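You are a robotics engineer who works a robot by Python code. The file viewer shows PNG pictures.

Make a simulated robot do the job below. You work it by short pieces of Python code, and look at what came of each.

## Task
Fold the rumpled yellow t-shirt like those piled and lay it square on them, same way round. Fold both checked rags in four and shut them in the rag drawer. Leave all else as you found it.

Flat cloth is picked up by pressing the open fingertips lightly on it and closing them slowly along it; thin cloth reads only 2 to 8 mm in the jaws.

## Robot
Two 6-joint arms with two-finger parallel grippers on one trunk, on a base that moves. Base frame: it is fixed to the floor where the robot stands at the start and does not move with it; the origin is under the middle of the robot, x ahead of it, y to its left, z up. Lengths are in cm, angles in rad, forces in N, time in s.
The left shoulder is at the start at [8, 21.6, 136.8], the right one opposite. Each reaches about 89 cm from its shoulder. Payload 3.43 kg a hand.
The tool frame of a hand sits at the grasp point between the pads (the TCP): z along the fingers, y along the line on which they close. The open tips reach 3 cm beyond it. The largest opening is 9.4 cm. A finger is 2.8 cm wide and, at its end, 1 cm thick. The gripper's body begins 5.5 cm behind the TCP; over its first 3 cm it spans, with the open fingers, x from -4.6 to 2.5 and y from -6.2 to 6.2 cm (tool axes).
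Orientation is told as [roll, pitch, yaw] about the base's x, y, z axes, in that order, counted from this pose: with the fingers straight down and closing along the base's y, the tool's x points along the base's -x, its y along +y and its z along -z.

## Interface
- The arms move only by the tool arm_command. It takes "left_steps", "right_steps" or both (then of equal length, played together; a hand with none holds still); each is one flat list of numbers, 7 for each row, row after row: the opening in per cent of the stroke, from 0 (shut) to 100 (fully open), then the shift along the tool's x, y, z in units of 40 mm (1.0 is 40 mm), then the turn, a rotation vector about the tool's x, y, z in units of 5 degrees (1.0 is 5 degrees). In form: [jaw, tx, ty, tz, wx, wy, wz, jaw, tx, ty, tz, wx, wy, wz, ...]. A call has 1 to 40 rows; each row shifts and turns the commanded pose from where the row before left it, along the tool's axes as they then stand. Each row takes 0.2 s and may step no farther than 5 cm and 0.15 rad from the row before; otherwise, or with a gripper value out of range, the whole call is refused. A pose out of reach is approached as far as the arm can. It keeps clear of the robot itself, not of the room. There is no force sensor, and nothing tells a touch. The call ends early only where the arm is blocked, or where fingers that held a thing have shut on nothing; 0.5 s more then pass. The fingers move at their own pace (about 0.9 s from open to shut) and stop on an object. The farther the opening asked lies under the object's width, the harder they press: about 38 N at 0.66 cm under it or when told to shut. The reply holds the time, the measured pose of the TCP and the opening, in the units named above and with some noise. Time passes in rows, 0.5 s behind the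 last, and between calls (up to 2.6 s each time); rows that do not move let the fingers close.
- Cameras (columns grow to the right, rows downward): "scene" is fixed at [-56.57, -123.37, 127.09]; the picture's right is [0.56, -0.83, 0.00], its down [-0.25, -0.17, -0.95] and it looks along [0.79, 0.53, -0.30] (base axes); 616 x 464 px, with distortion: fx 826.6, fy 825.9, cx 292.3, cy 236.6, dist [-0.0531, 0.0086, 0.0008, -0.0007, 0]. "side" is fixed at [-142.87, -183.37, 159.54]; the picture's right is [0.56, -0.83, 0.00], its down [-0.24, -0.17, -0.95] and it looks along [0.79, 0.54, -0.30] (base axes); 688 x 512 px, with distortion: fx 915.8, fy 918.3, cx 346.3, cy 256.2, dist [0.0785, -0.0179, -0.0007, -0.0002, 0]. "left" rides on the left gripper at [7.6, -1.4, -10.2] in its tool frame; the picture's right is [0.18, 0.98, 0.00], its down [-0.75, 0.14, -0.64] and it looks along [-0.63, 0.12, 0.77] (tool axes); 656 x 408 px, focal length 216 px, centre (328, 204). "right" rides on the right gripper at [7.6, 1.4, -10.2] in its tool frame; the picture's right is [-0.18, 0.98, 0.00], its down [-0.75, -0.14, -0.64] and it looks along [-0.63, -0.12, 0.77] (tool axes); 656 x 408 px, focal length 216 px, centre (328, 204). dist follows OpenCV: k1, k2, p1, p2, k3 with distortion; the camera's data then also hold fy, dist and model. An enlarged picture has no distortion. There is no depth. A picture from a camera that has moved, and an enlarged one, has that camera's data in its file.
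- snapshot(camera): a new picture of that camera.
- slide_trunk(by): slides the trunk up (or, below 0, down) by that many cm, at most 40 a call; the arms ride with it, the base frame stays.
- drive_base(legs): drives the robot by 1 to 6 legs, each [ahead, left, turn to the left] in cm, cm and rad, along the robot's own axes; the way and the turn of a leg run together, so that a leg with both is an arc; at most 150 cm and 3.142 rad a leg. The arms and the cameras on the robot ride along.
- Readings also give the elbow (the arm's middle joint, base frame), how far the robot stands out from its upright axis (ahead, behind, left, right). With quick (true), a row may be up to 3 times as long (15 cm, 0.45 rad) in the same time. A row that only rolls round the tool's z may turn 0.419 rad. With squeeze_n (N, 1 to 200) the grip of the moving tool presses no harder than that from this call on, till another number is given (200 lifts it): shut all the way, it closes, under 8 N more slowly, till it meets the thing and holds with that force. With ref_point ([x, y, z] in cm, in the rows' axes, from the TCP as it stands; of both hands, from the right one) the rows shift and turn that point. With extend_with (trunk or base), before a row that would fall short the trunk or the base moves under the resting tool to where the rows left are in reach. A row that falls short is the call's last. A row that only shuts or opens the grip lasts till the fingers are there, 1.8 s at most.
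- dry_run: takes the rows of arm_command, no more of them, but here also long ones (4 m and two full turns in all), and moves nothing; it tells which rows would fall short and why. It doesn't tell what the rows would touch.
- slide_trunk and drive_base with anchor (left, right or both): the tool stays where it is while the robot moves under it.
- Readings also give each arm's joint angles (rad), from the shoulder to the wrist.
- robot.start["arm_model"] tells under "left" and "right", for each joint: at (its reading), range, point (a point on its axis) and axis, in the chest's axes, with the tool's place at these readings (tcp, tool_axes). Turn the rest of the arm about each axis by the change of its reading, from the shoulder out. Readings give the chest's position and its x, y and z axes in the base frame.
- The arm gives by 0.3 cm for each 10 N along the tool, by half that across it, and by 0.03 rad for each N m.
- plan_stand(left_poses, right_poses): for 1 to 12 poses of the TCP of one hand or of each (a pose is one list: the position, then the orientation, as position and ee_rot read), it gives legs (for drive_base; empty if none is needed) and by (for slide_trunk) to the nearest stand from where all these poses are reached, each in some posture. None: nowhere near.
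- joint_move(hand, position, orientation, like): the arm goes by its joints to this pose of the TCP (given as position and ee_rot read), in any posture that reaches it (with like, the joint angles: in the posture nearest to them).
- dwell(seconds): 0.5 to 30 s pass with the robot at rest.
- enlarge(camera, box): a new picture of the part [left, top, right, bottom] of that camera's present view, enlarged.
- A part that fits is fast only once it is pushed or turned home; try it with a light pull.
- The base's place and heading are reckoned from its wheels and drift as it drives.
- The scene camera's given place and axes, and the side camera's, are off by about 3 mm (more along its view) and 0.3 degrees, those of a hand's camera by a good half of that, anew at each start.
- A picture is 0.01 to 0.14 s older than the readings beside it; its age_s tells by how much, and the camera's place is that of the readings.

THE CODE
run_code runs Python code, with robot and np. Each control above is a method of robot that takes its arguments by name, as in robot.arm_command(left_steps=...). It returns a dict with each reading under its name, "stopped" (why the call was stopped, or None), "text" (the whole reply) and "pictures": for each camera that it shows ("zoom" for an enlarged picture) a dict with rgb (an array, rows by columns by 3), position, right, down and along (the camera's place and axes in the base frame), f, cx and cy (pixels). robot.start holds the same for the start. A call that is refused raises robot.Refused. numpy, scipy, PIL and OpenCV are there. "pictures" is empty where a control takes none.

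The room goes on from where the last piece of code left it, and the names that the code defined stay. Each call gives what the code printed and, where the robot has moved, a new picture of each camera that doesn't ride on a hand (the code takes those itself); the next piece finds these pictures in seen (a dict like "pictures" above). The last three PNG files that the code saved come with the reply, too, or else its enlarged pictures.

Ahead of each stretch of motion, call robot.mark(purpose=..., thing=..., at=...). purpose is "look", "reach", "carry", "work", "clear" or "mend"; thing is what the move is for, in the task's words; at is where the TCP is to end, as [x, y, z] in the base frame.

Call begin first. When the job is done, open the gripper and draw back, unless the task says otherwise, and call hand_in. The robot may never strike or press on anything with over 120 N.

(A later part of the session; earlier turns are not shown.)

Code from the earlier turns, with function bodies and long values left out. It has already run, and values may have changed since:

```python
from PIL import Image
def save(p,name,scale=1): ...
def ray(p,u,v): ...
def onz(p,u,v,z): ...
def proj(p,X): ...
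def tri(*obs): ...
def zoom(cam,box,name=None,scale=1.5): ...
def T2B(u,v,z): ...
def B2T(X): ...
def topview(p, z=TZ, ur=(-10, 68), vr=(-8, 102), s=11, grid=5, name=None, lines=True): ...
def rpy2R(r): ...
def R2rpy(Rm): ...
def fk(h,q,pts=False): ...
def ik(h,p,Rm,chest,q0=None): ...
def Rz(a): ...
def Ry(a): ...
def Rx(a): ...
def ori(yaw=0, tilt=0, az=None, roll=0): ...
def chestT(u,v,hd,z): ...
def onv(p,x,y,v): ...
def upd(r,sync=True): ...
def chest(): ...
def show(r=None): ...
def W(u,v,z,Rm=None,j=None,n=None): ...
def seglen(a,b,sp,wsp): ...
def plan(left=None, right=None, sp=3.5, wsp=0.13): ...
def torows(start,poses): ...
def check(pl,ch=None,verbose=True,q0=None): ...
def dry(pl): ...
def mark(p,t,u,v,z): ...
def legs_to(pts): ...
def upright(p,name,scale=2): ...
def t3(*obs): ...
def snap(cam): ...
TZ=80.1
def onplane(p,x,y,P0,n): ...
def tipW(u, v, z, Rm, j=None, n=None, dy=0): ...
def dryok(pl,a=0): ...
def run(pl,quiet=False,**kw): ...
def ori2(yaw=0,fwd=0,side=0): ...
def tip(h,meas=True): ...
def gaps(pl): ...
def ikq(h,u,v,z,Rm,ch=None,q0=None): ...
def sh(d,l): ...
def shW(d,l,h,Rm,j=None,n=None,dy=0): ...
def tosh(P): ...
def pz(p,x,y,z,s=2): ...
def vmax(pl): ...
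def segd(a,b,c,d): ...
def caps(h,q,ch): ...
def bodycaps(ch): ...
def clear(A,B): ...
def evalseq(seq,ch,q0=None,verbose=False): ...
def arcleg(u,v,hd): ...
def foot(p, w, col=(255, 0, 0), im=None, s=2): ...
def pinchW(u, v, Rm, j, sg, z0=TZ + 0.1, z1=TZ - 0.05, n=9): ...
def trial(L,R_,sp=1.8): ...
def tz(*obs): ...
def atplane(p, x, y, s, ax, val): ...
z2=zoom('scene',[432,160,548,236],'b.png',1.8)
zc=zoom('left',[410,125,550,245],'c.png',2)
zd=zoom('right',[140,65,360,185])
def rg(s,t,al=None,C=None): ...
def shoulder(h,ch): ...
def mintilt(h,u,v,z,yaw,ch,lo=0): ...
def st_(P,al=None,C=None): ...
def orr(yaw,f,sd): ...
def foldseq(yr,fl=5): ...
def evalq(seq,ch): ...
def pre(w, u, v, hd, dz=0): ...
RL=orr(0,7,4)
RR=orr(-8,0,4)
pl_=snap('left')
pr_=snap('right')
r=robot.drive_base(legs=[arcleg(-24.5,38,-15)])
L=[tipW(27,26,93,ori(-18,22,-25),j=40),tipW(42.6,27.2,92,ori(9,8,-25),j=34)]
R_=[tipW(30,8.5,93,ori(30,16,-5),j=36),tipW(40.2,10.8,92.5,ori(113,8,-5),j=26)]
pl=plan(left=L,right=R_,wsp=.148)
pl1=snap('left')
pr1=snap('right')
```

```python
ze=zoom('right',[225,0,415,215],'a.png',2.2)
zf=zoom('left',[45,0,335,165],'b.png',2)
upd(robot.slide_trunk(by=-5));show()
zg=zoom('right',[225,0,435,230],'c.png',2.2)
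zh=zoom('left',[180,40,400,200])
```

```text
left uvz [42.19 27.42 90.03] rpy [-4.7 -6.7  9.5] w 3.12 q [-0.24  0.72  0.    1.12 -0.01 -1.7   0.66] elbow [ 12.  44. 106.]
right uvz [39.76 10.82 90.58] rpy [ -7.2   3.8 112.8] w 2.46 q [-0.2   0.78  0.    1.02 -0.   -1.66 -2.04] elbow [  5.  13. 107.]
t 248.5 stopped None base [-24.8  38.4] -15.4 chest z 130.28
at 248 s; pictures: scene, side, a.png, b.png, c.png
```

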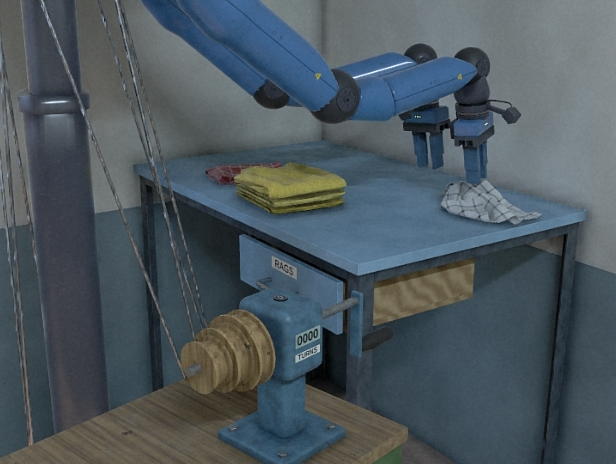

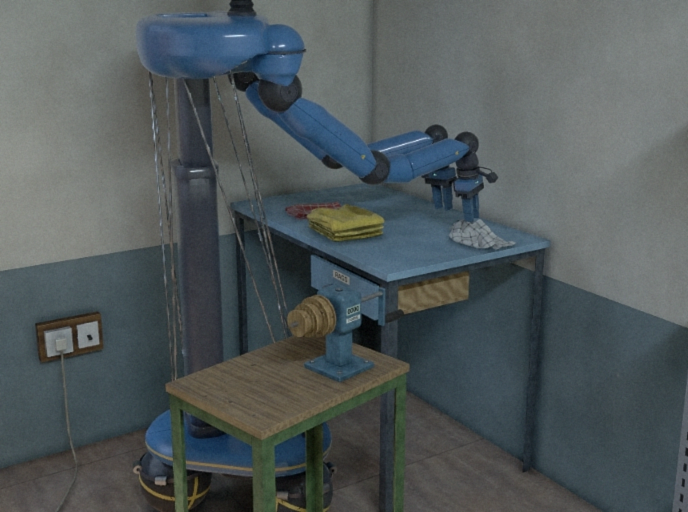

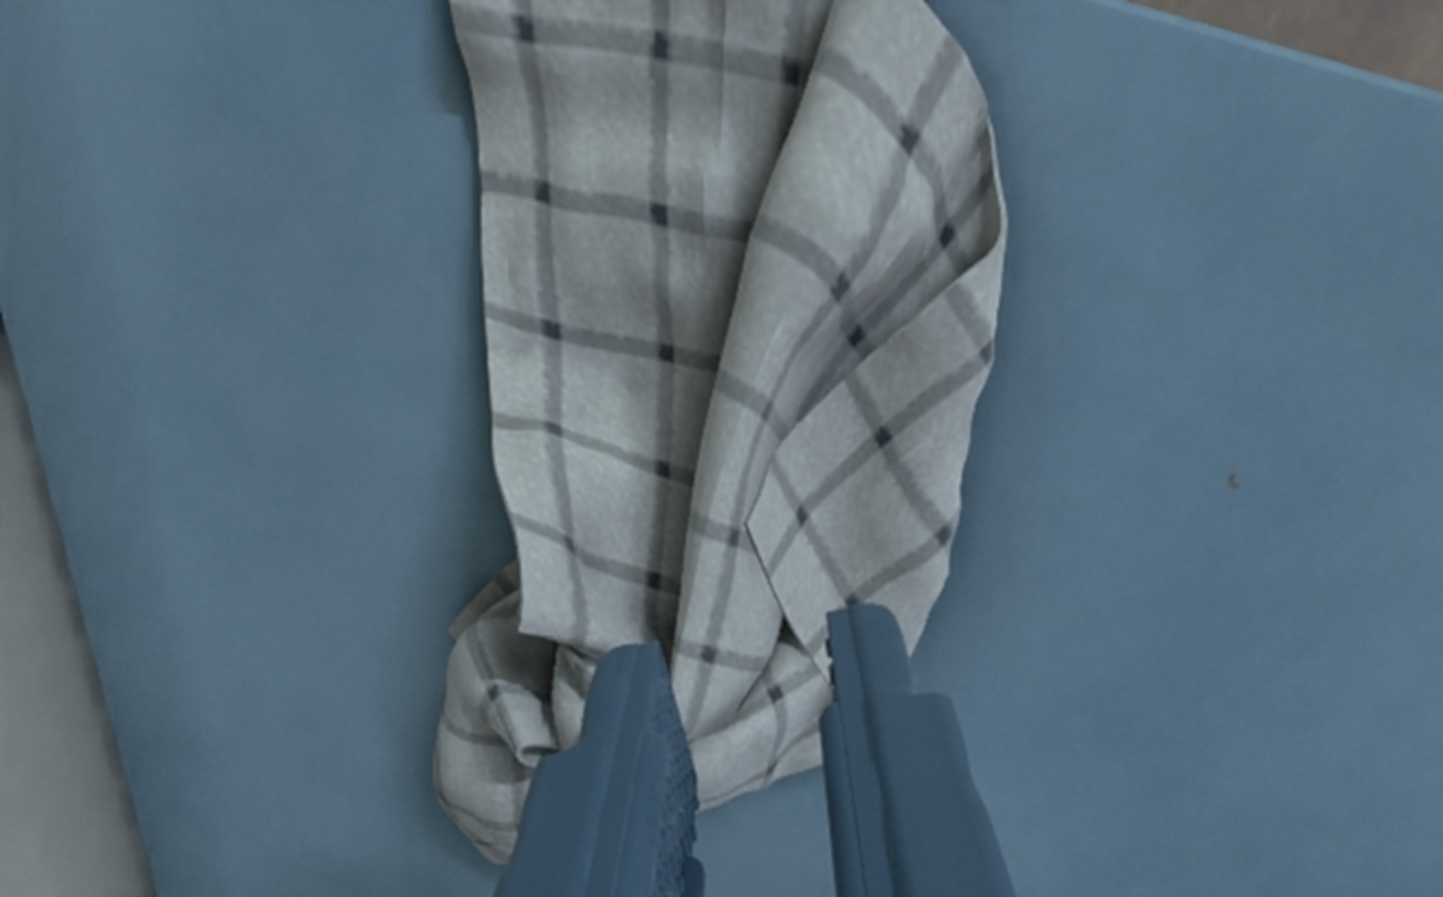

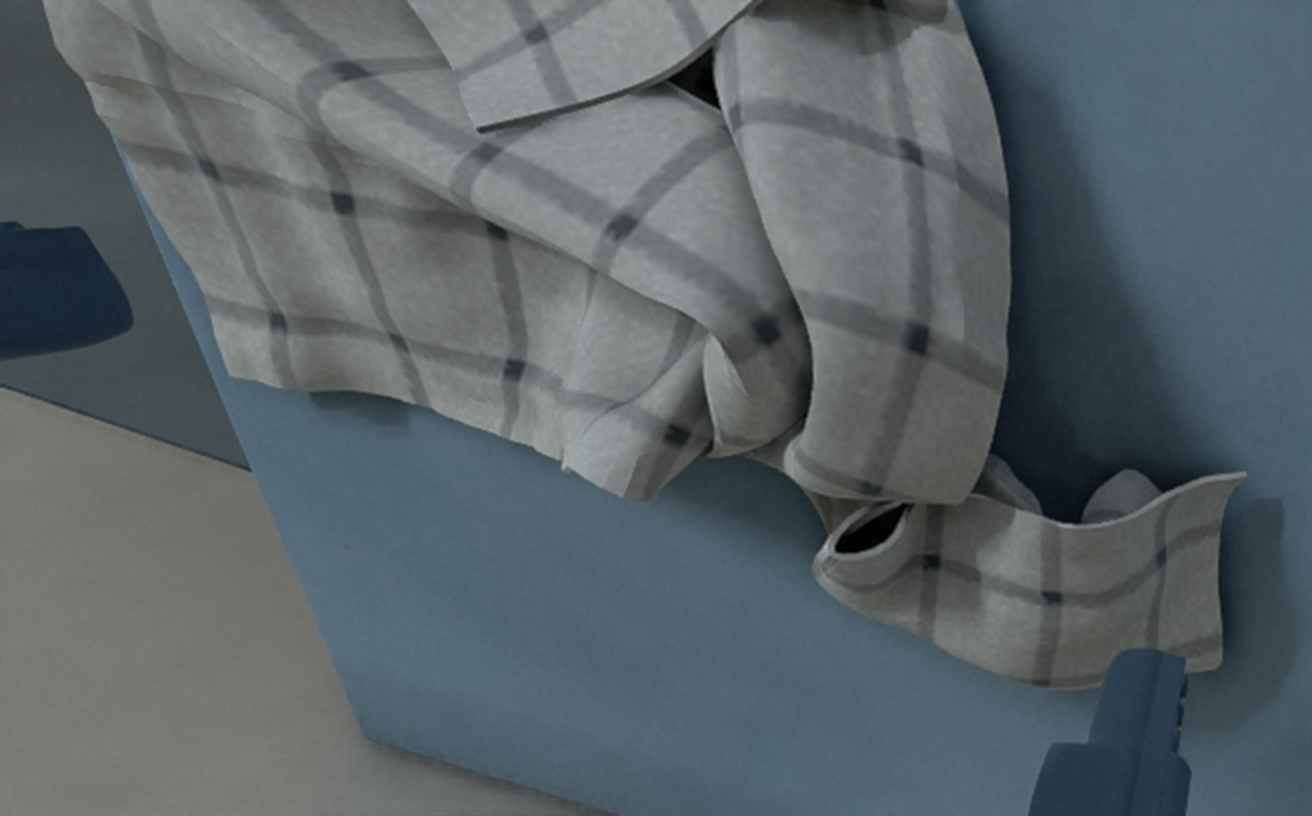

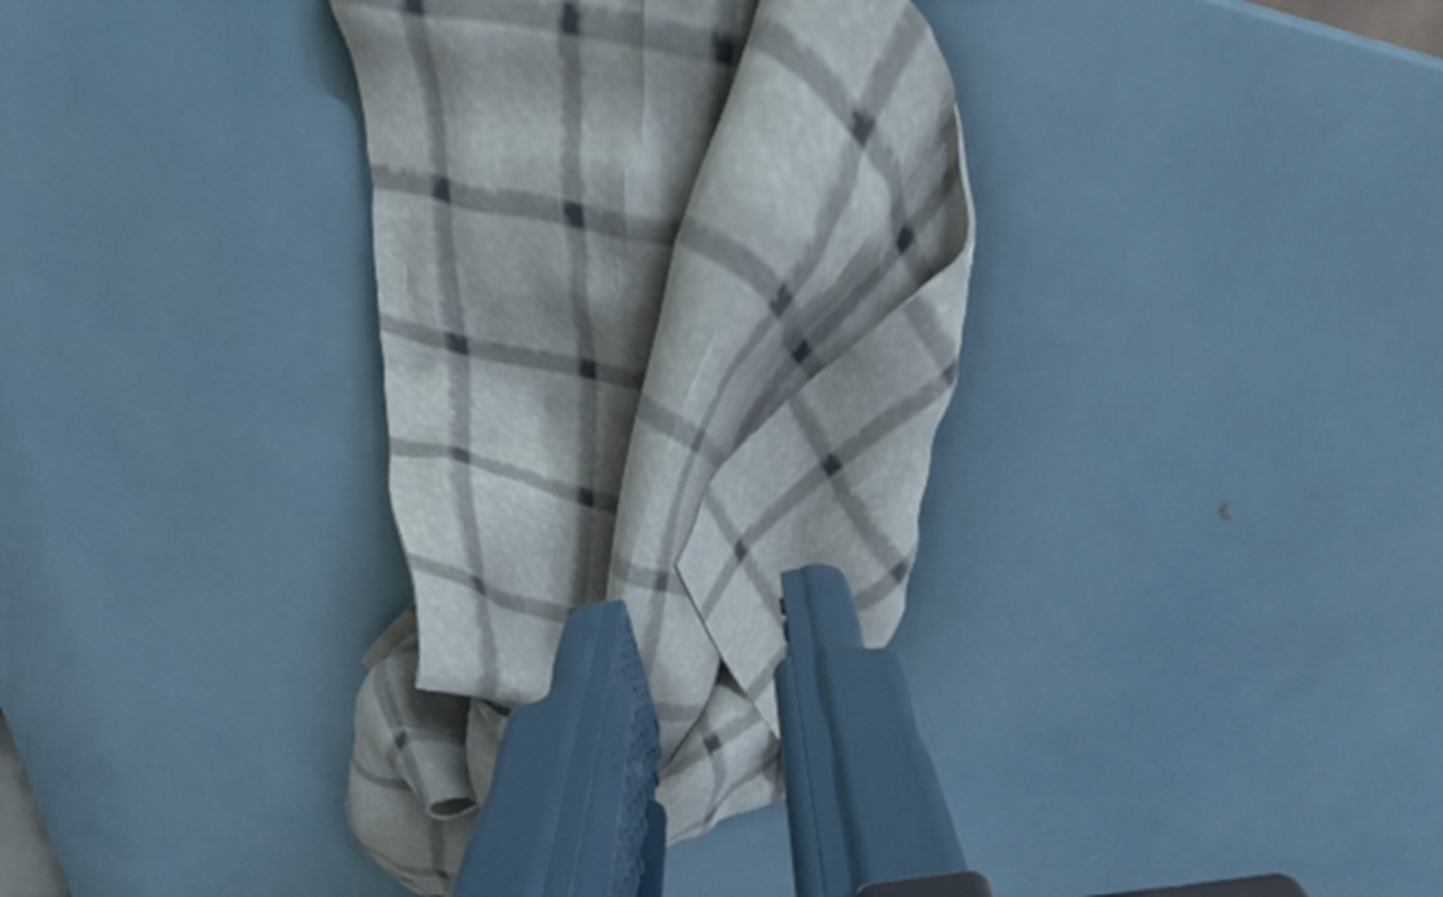

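```python
P=lambda *o:tz(*o)[0]
D=lambda a,b:round(float(np.linalg.norm(a-b)),2)
W1=P((zg,677,567,2.2),(zf,478,130,2));x1=P((zg,741,549,2.2),(zf,536,35,2));a1=P((zg,703,618,2.2),(zf,570,108,2));b1=P((zg,707,487,2.2),(zf,450,70,2))
print('W1',W1,'x1',x1,'a1',a1,'b1',b1,'off a',D(a1,x1),D(W1,b1),'off b',D(b1,x1),D(W1,a1))
e=P((ze,483,183,2.2),(zf,420,402,2));x=P((ze,543,192,2.2),(zf,398,342,2));x2=P((ze,660,213,2.2),(zf,343,203,2));print('W3 long edge',D(e,x),D(x,x2))
e=P((ze,487,312,2.2),(zf,508,438,2));x=P((ze,552,329,2.2),(zf,514,369,2));x2=P((ze,667,353,2.2),(zf,497,232,2));print('W3 long edge',D(e,x),D(x,x2))
W4=P((zf,1246,473,2),(zc,273,362,2));e=P((zf,1163,500,2),(zc,373,362,2));x=P((zf,1161,556,2),(zc,378,283,2));e2=P((zf,1058,524,2),(zc,527,356,2));x2=P((zf,1051,598,2),(zc,530,265,2));f=P((zf,1225,527,2),(zc,284,293,2))
print('W4',W4,'side off',D(e,x),D(e2,x2),D(W4,f),'end off',D(W4,e),D(f,x),'spacing',D(x,x2))
print('lobe',P((zg,700,443,2.2),(zf,348,70,2)),P((zg,662,580,2.2),(zf,487,152,2)))
print('under',tz((zf,1130,470,2),(zd,1015,364,1.9)))
RW1=ori(113,4,-5);RW4=ori(9,3,-50)
a=foot(zg,tipW(40.75,11.1,82.2,RW1,j=26),s=1.5);b=foot(zh,tipW(44.0,25.7,TZ+.3,RW4,j=36),s=1.8)
Image.fromarray(a).save('a.png');Image.fromarray(b).save('b.png')
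```

```text
W1 [41.43 11.07 83.94] x1 [40.22 11.1  81.98] a1 [40.68 12.37 83.35] b1 [41.23  9.74 82.46] off a 1.92 2.0 off b 1.76 1.61
W3 long edge 1.41 2.82
W3 long edge 1.58 2.86
W4 [43.3  25.59 80.62] side off 1.72 2.07 1.69 end off 2.2 2.02 spacing 2.99
lobe [41.52  8.6  83.42] [41.64 11.33 84.18]
under (array([44.44, 23.14, 80.33]), array([0.23, 0.23]))
at 248 s; pictures: a.png, b.png
```

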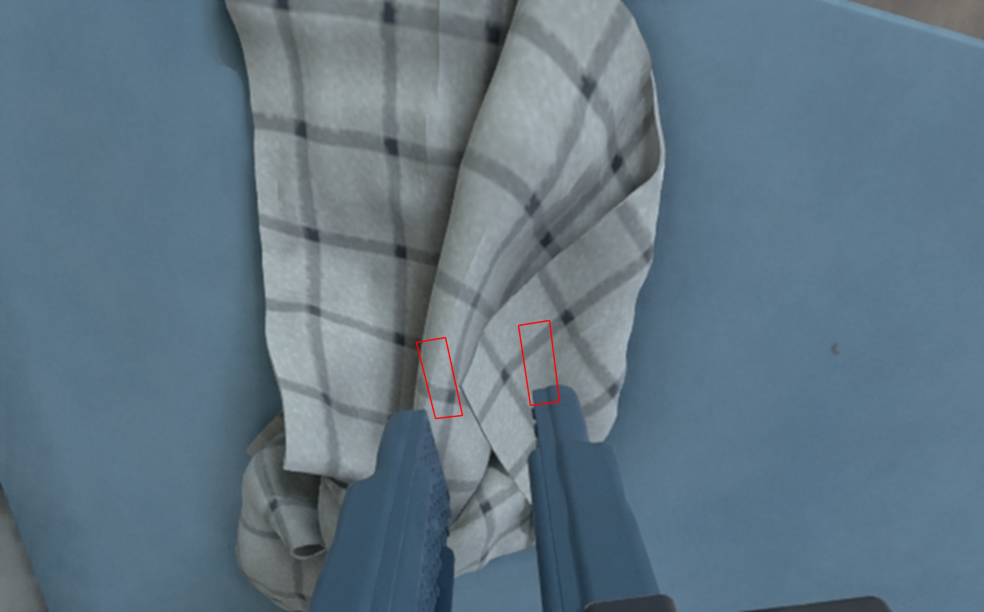

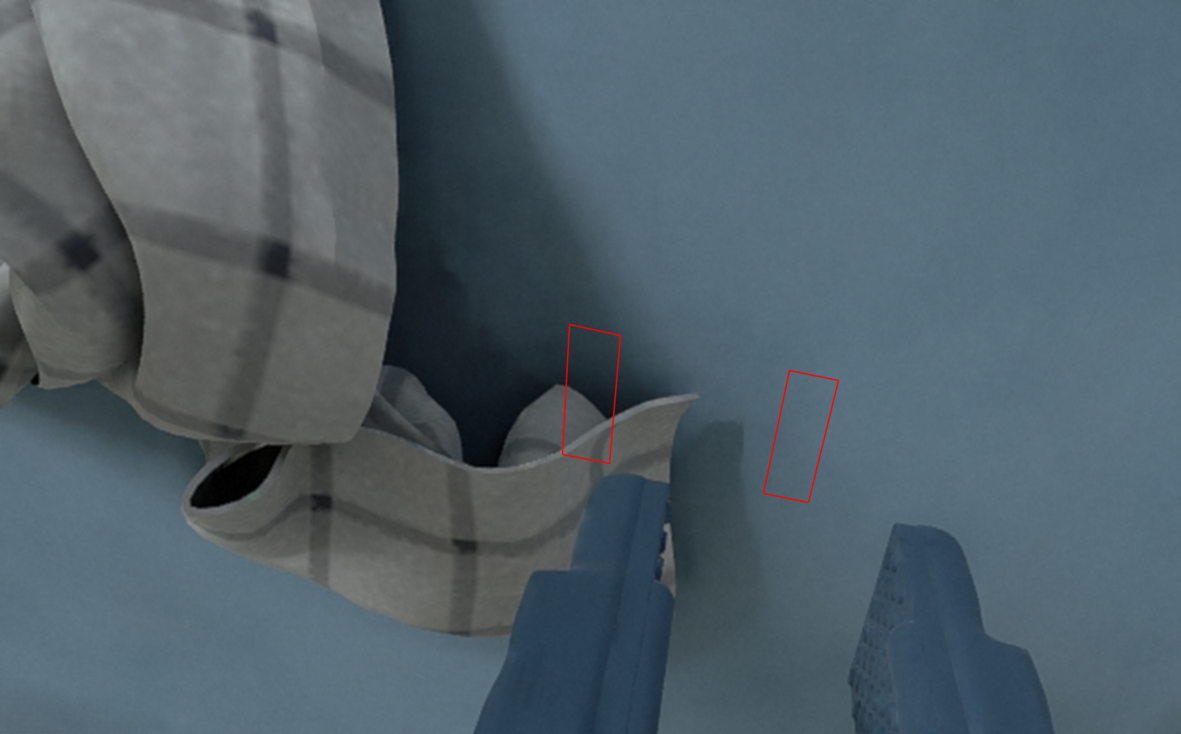

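```python
print('a2',tz((zg,750,703,2.2),(zf,695,58,2)),'lobe x',tz((ze,708,654,2.2),(zf,622,228,2)),'lobe low',tz((ze,768,665,2.2),(zf,722,140,2)),'lobe2 edge',tz((ze,776,692,2.2),(zf,738,115,2)))
print('hollow',tz((ze,782,622,2.2),(zf,668,86,2)))
RW1=ori(125,3,-5)
w=tipW(39.45,12.75,81.6,RW1,j=25)
a=foot(zg,w,s=2.2);a=foot(zg,tipW(39.45,12.75,83,RW1,j=25),col=(0,255,0),im=a,s=2.2)
b=foot(zd,w,s=1.9);b=foot(zd,tipW(39.45,12.75,83,RW1,j=25),col=(0,255,0),im=b,s=1.9)
c=foot(zc,w,s=2);c=foot(zc,tipW(39.45,12.75,83,RW1,j=25),col=(0,255,0),im=c,s=2)
Image.fromarray(a[350:850,450:1050]).resize((1080,900),Image.LANCZOS).save('a.png');Image.fromarray(b[100:600,250:850]).resize((1080,900),Image.LANCZOS).save('b.png');Image.fromarray(c[350:800,450:1050]).resize((1080,810),Image.LANCZOS).save('c.png')
```

```text
a2 (array([39.14, 14.46, 83.06]), array([0.1, 0.1])) lobe x (array([41.63, 14.08, 85.09]), array([0.01, 0.01])) lobe low (array([40.18, 14.92, 83.19]), array([0.08, 0.08])) lobe2 edge (array([39.68, 15.43, 83.57]), array([0.02, 0.02]))
hollow (array([39.98, 13.78, 82.67]), array([0.05, 0.05]))
at 248 s; pictures: a.png, b.png, c.png
```

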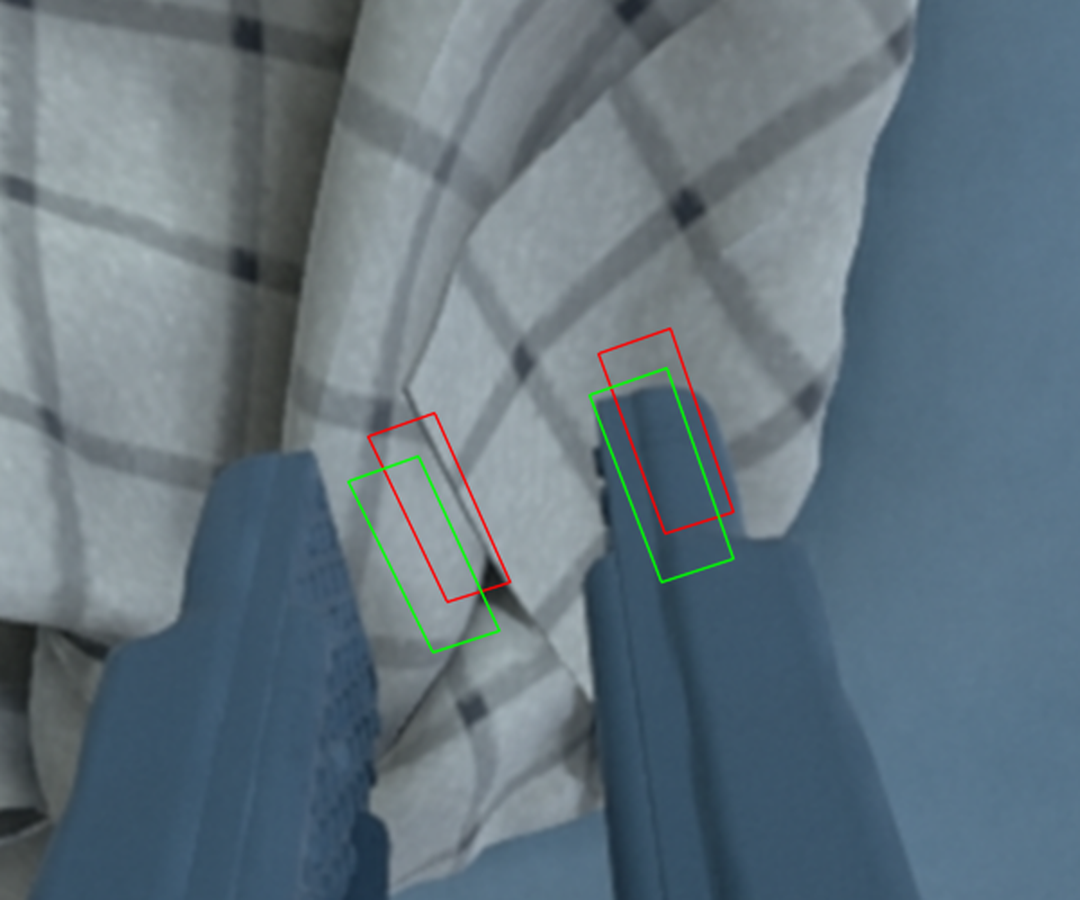

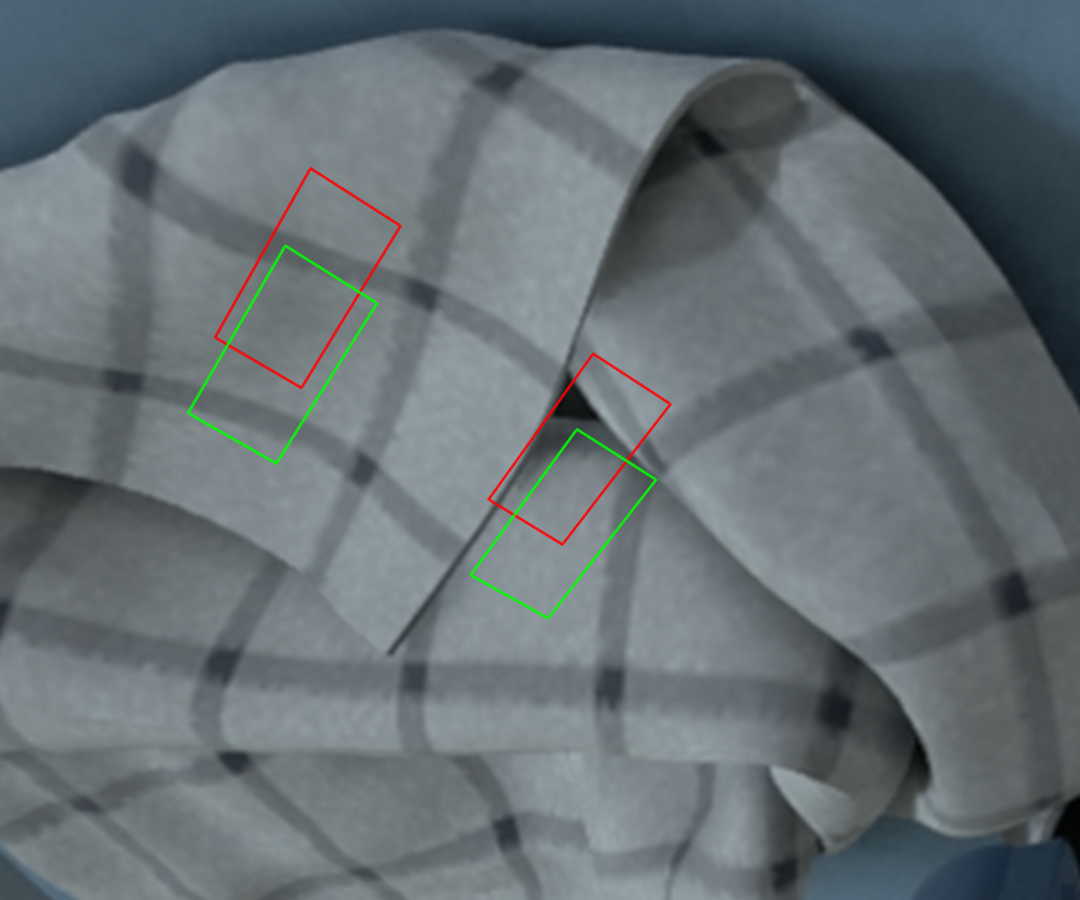

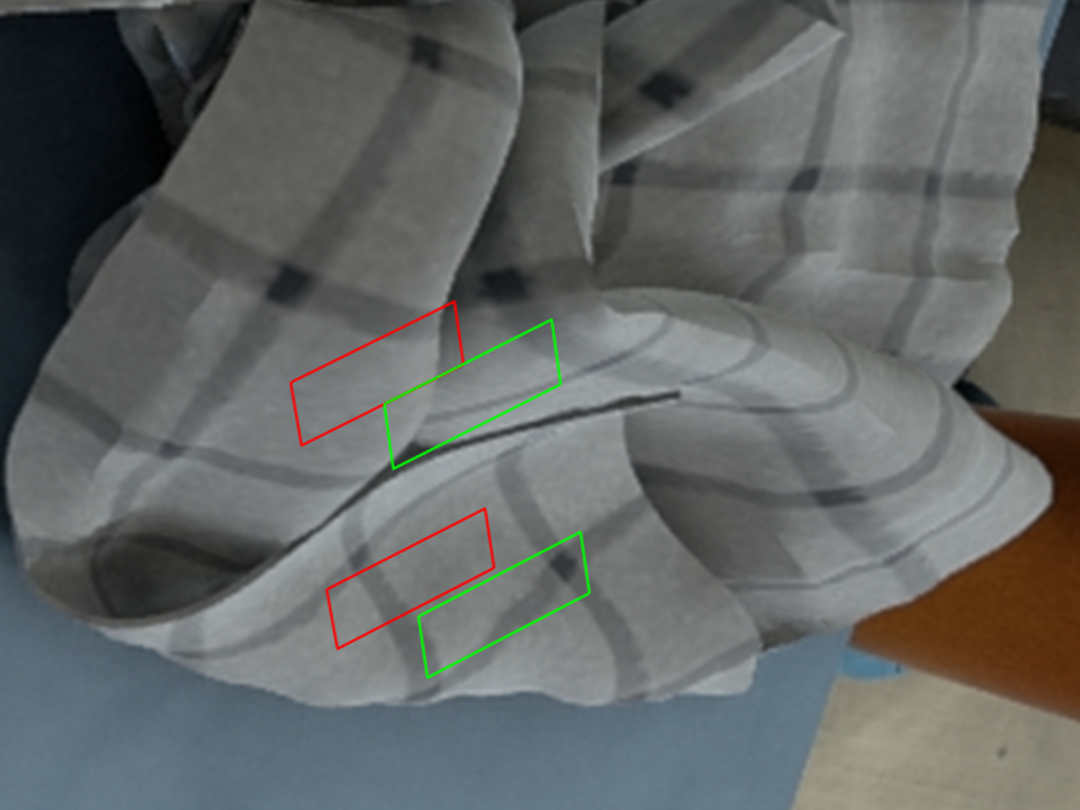

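```python
RW1=ori(124,3,-5);RW4=ori(9,3,-60)
Lp=pinchW(43.85,26.05,RW4,35,-1,z0=TZ+.08,n=8)
L=[tipW(43.8,26.1,85.5,RW4,j=35),tipW(43.85,26.05,82.5,RW4,j=35),Lp[0]]
R_=[tipW(39.35,12.65,85.8,RW1,j=27),tipW(39.4,12.65,83.2,RW1,j=27,n=2),tipW(39.6,12.8,81.6,RW1,j=27,n=3)]
pl=plan(left=L,right=R_,sp=2)
print(evalq([dict(left=a,right=b) for a,b in zip(L,R_)],chest()))
if check(pl): run(pl)
zg2=zoom('right',[250,60,430,220],'a.png',2)
zh2=zoom('left',[230,70,410,210],'b.png',1.5)
z2b=zoom('scene',[432,160,548,236],'c.png',1.8)
```

```text
[0.0, 1.08, 18.98, 0.23, 108.43]
left 7 rows; bad [] .. [] maxjump 0.19 qmin [-0.23  0.79  0.5   0.01 -1.66  0.65] qmax [-0.23  0.93  0.97  0.03 -1.39  0.66] elbow zmin 107.0 umin 13.0
right 7 rows; bad [] .. [] maxjump 0.08 qmin [-0.23  0.8   0.71 -0.   -1.66 -2.21] qmax [-0.21  0.85  0.96 -0.   -1.51 -2.13] elbow zmin 108.0 umin 6.0
left uvz [43.71 26.19 83.15] rpy [-2.6 -1.1  8.8] w 3.12 q [-0.23  0.93  0.    0.51  0.02 -1.4   0.65] elbow [ 16.  42. 112.]
right uvz [39.38 12.83 84.52] rpy [ -2.4   1.7 124. ] w 2.46 q [-0.23  0.84  0.    0.72  0.   -1.51 -2.2 ] elbow [  7.  14. 109.]
t 250.5 stopped None base [-24.8  38.4] -15.5 chest z 130.28
at 250 s; pictures: scene, side, a.png, b.png, c.png
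```

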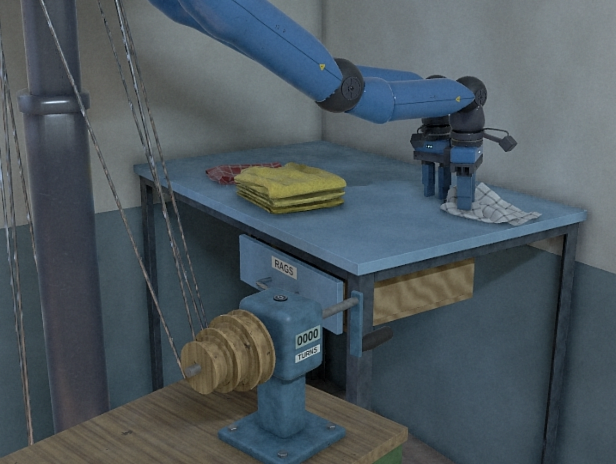

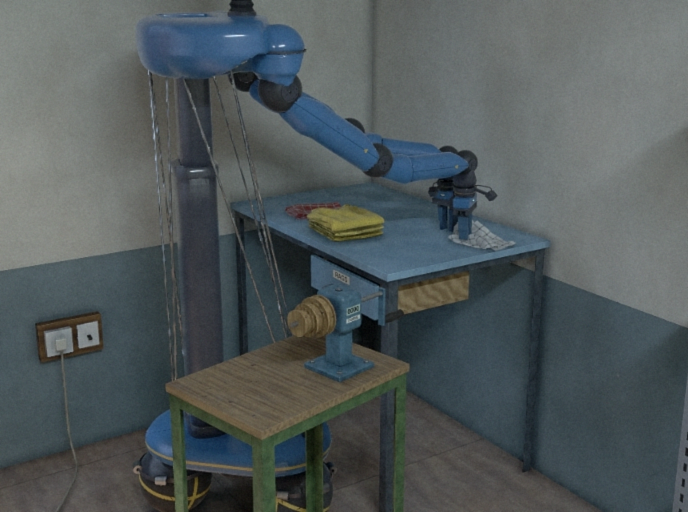

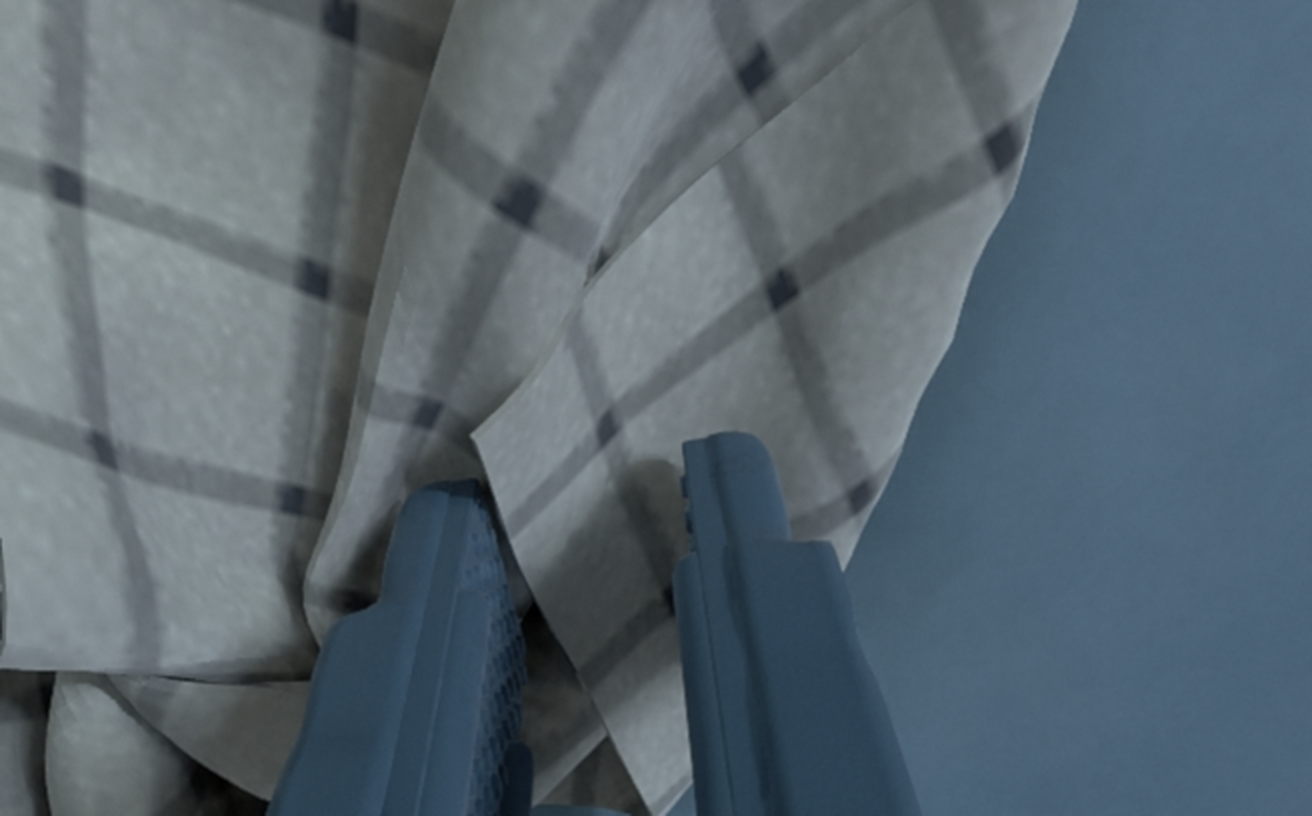

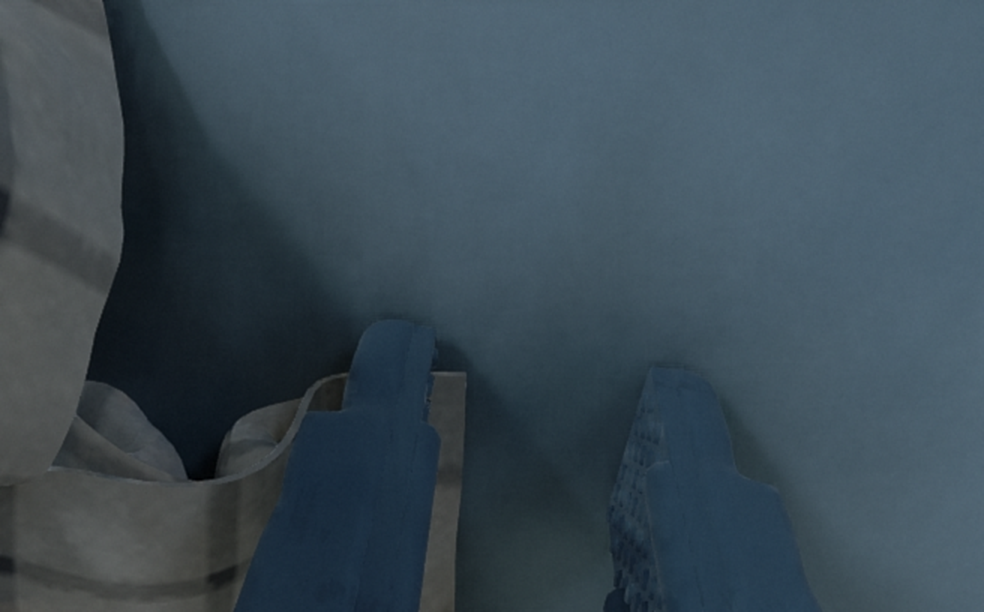

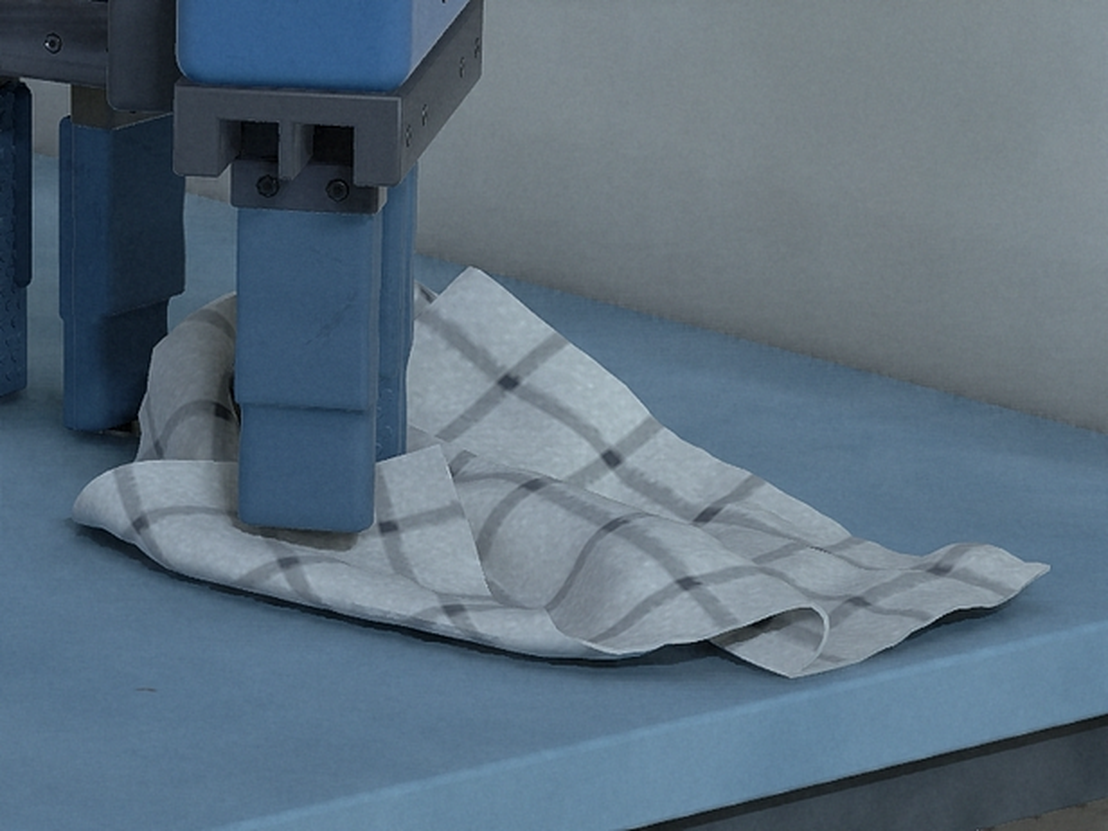

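```python
Rp=pinchW(39.6,12.8,RW1,27,-1,z0=81.15,z1=81.15,n=8)
pl=plan(left=[None,Lp[1],dict(p=None,R=None,j=0,n=2)],right=[Rp[0],Rp[1],None])
if check(pl): run(pl)
zg2=zoom('right',[250,60,430,220],'a.png',1.6)
zh2=zoom('left',[270,100,390,200],'b.png',1.6)
z2b=zoom('scene',[412,150,548,236],'c.png',1.8)
```

```text
left 11 rows; bad [] .. [] maxjump 0.08 qmin [-0.25  0.93  0.22  0.03 -1.39  0.65] qmax [-0.23  1.07  0.5   0.03 -1.24  0.67] elbow zmin 112.0 umin 16.0
right 11 rows; bad [] .. [] maxjump 0.03 qmin [-0.24  0.85  0.58 -0.   -1.49 -2.2 ] qmax [-0.23  0.91  0.69 -0.   -1.43 -2.19] elbow zmin 109.0 umin 7.0
left uvz [43.83 24.74 83.15] rpy [-2.7 -1.3  8.9] w 0.0 q [-0.25  1.08  0.    0.2   0.02 -1.23  0.66] elbow [ 18.  40. 116.]
right uvz [40.31 13.44 84.06] rpy [ -2.5   1.7 124. ] w 0.24 q [-0.24  0.91  0.    0.58  0.   -1.43 -2.19] elbow [  8.  14. 111.]
t 252.7 stopped None base [-24.8  38.4] -15.4 chest z 130.35
at 253 s; pictures: scene, side, a.png, b.png, c.png
```

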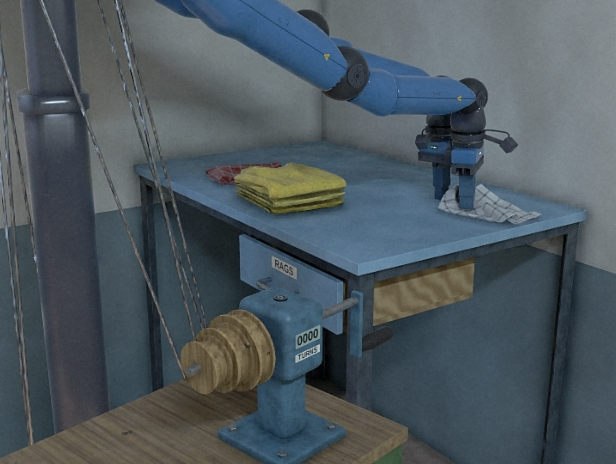

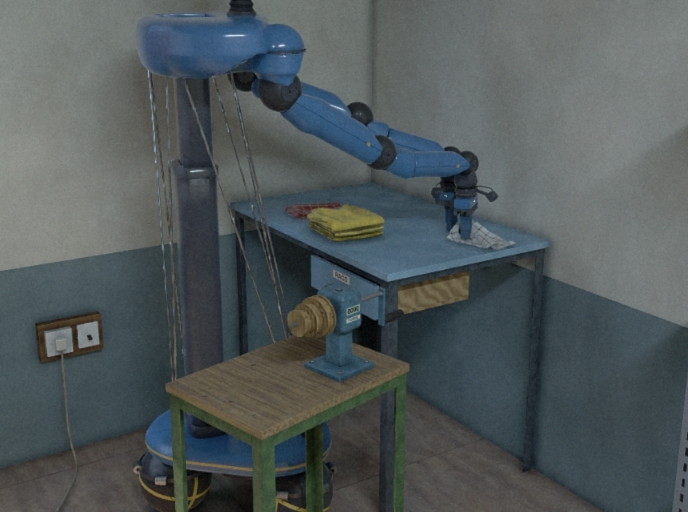

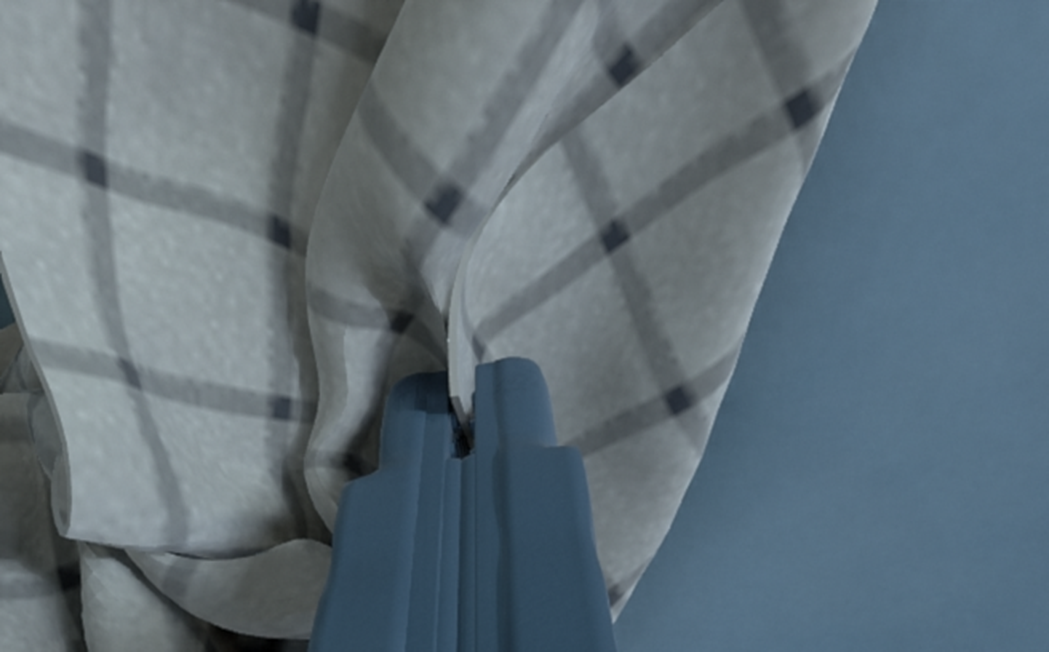

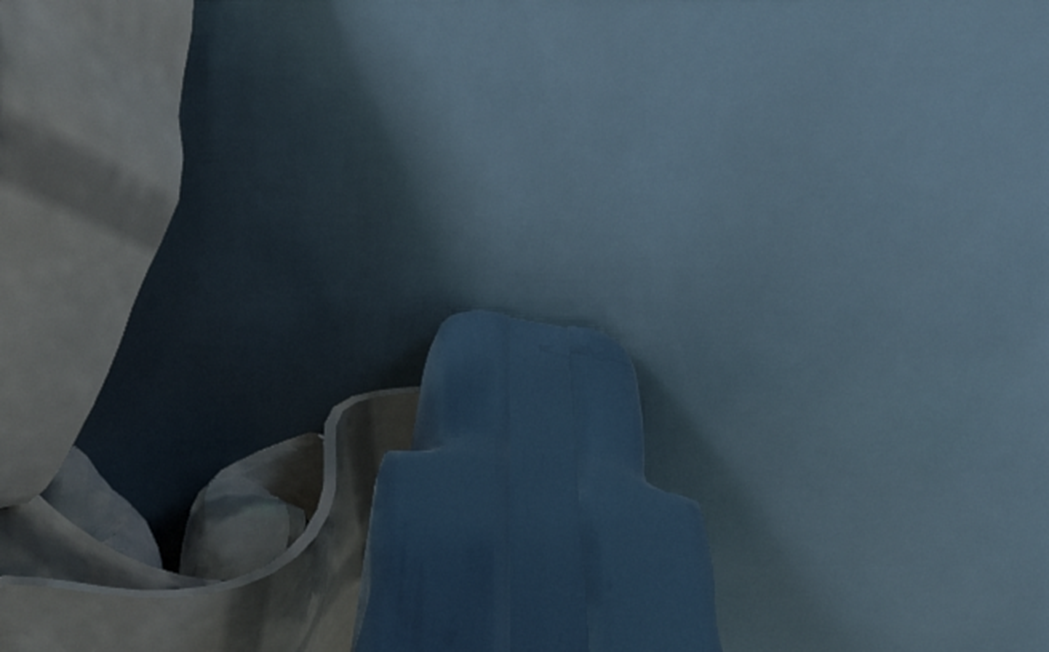

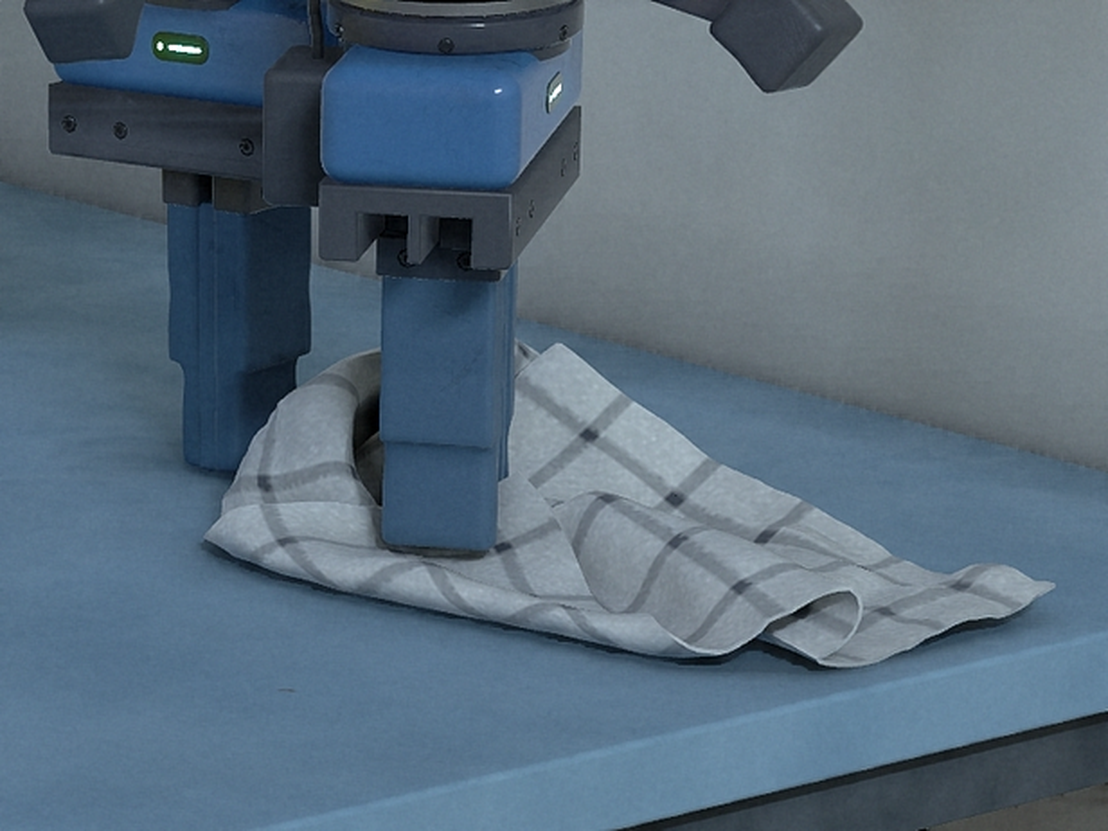

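```python
mark('mend','white checked rag',43,28,83)
t0=tip('left');print(t0)
L=[tipW(t0[0]-.1,t0[1]+.3,TZ-.12,RW4,j=0,n=1),tipW(t0[0]-1.3,t0[1]+3.6,TZ-.12,RW4,j=0,n=5),tipW(t0[0]-1.0,t0[1]+3.9,82.6,RW4,j=12,n=2),tipW(t0[0]-.6,t0[1]+3.4,83.2,RW4,j=40,n=2)]
pl=plan(left=L)
if check(pl): run(pl)
zh2=zoom('left',[230,70,410,210],'b.png',1.8)
z2b=zoom('scene',[412,150,548,236],'c.png',1.8)
```

```text
[43.91649325 24.61192356 80.15410548]
left 10 rows; bad [(2, 0.6), (3, 1.1), (4, 1.5), (5, 1.9)] .. [(9, 2.3)] maxjump 0.09 qmin [-0.25  1.11  0.03  0.03 -1.22  0.61] qmax [-0.2   1.19  0.13  0.03 -1.14  0.66] elbow zmin 117.0 umin 18.0
at 253 s; pictures: b.png, c.png
```

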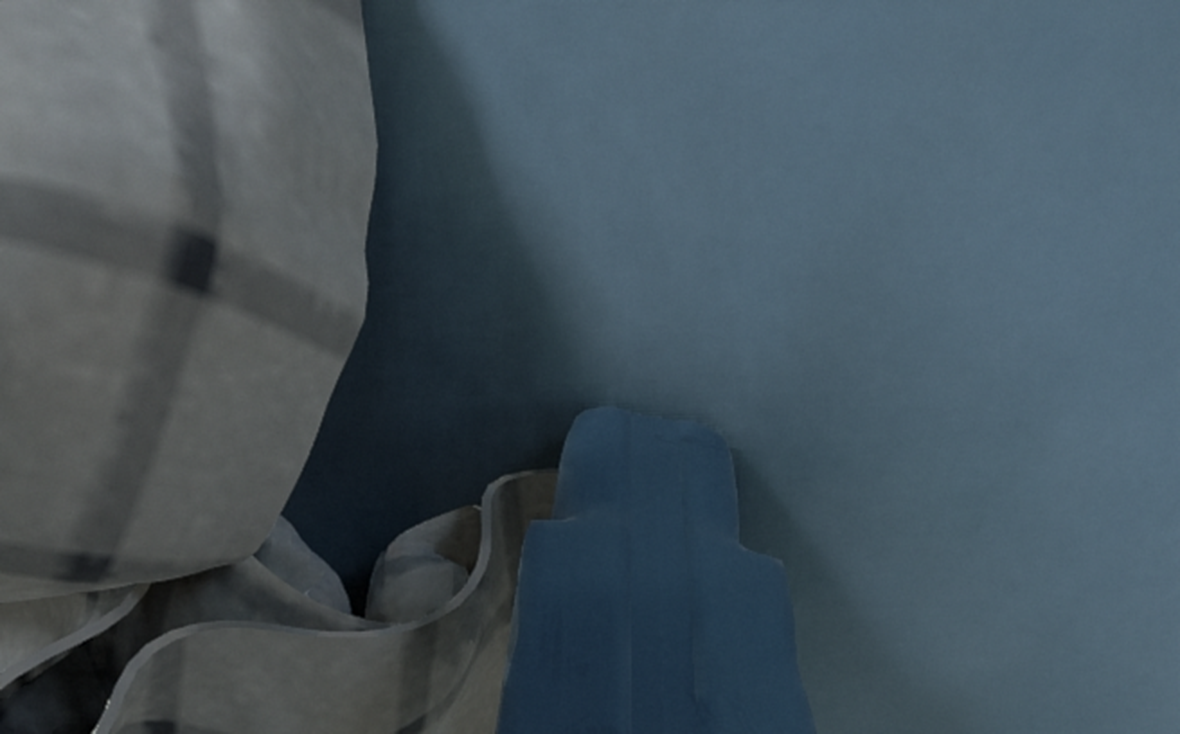

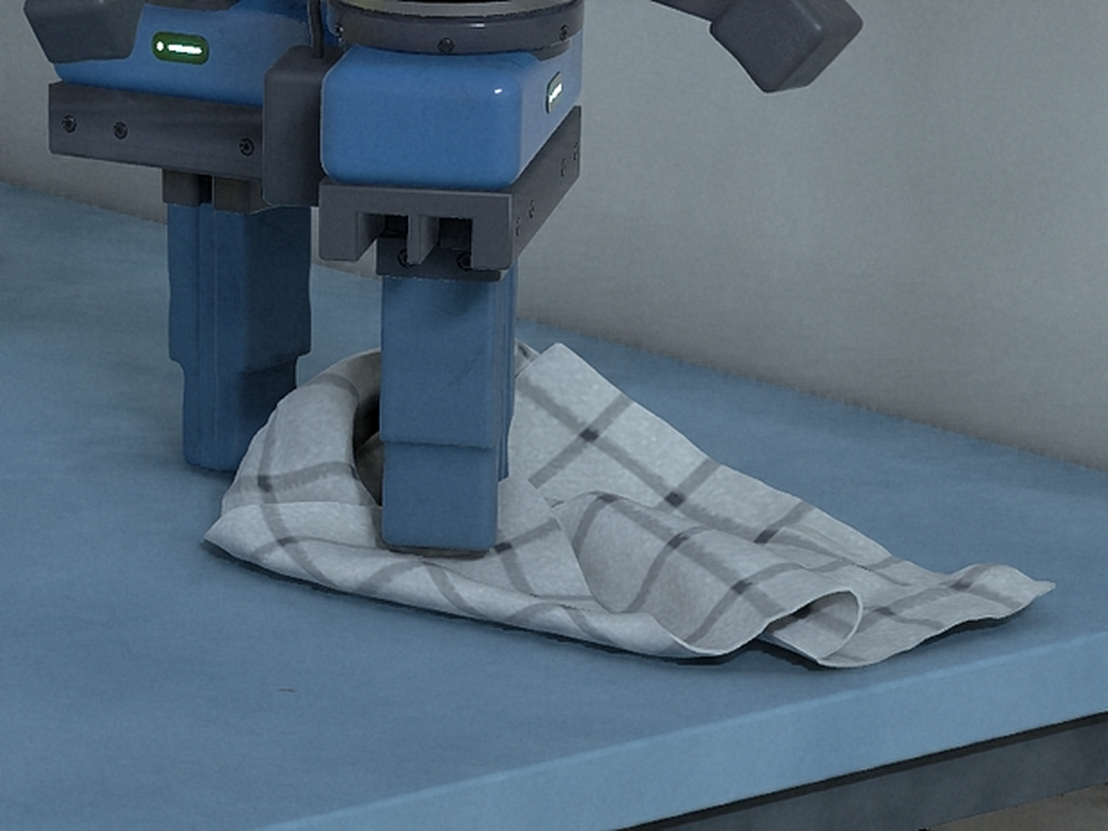

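```python
if 'ik0' not in globals(): ik0=ik
def ik(h,p,Rm,chest,q0=None):
    q,e=ik0(h,p,Rm,chest,q0)
    if e>.1 and q[3]<.3:
        q1=q.copy();q1[1]-=.4;q1[3]=.9;q1[5]-=.4;q2,e2=ik0(h,p,Rm,chest,q1)
        if e2<e: return q2,e2
    return q,e
L[0]=tipW(t0[0]-.3,t0[1]+.5,TZ-.12,RW4,j=0,n=1)
pl=plan(left=L)
if check(pl): run(pl)
zh2=zoom('left',[230,70,410,210],'b.png',1.8)
z2b=zoom('scene',[412,150,548,236],'c.png',1.8)
```

```text
left 10 rows; bad [] .. [] maxjump 0.48 qmin [-0.24  0.79  0.03  0.03 -1.6   0.63] qmax [-0.2   1.15  0.85  0.03 -1.14  0.66] elbow zmin 108.0 umin 14.0
left uvz [43.16 28.12 86.13] rpy [-2.6 -0.9  8.8] w 3.74 q [-0.21  0.82  0.    0.82  0.03 -1.6   0.63] elbow [ 14.  44. 108.]
right uvz [40.32 13.43 84.03] rpy [ -2.5   1.7 124. ] w 0.24 q [-0.24  0.91  0.    0.58  0.   -1.44 -2.19] elbow [  8.  14. 111.]
t 255.2 stopped None base [-24.8  38.4] -15.4 chest z 130.31
at 255 s; pictures: scene, side, b.png, c.png
```

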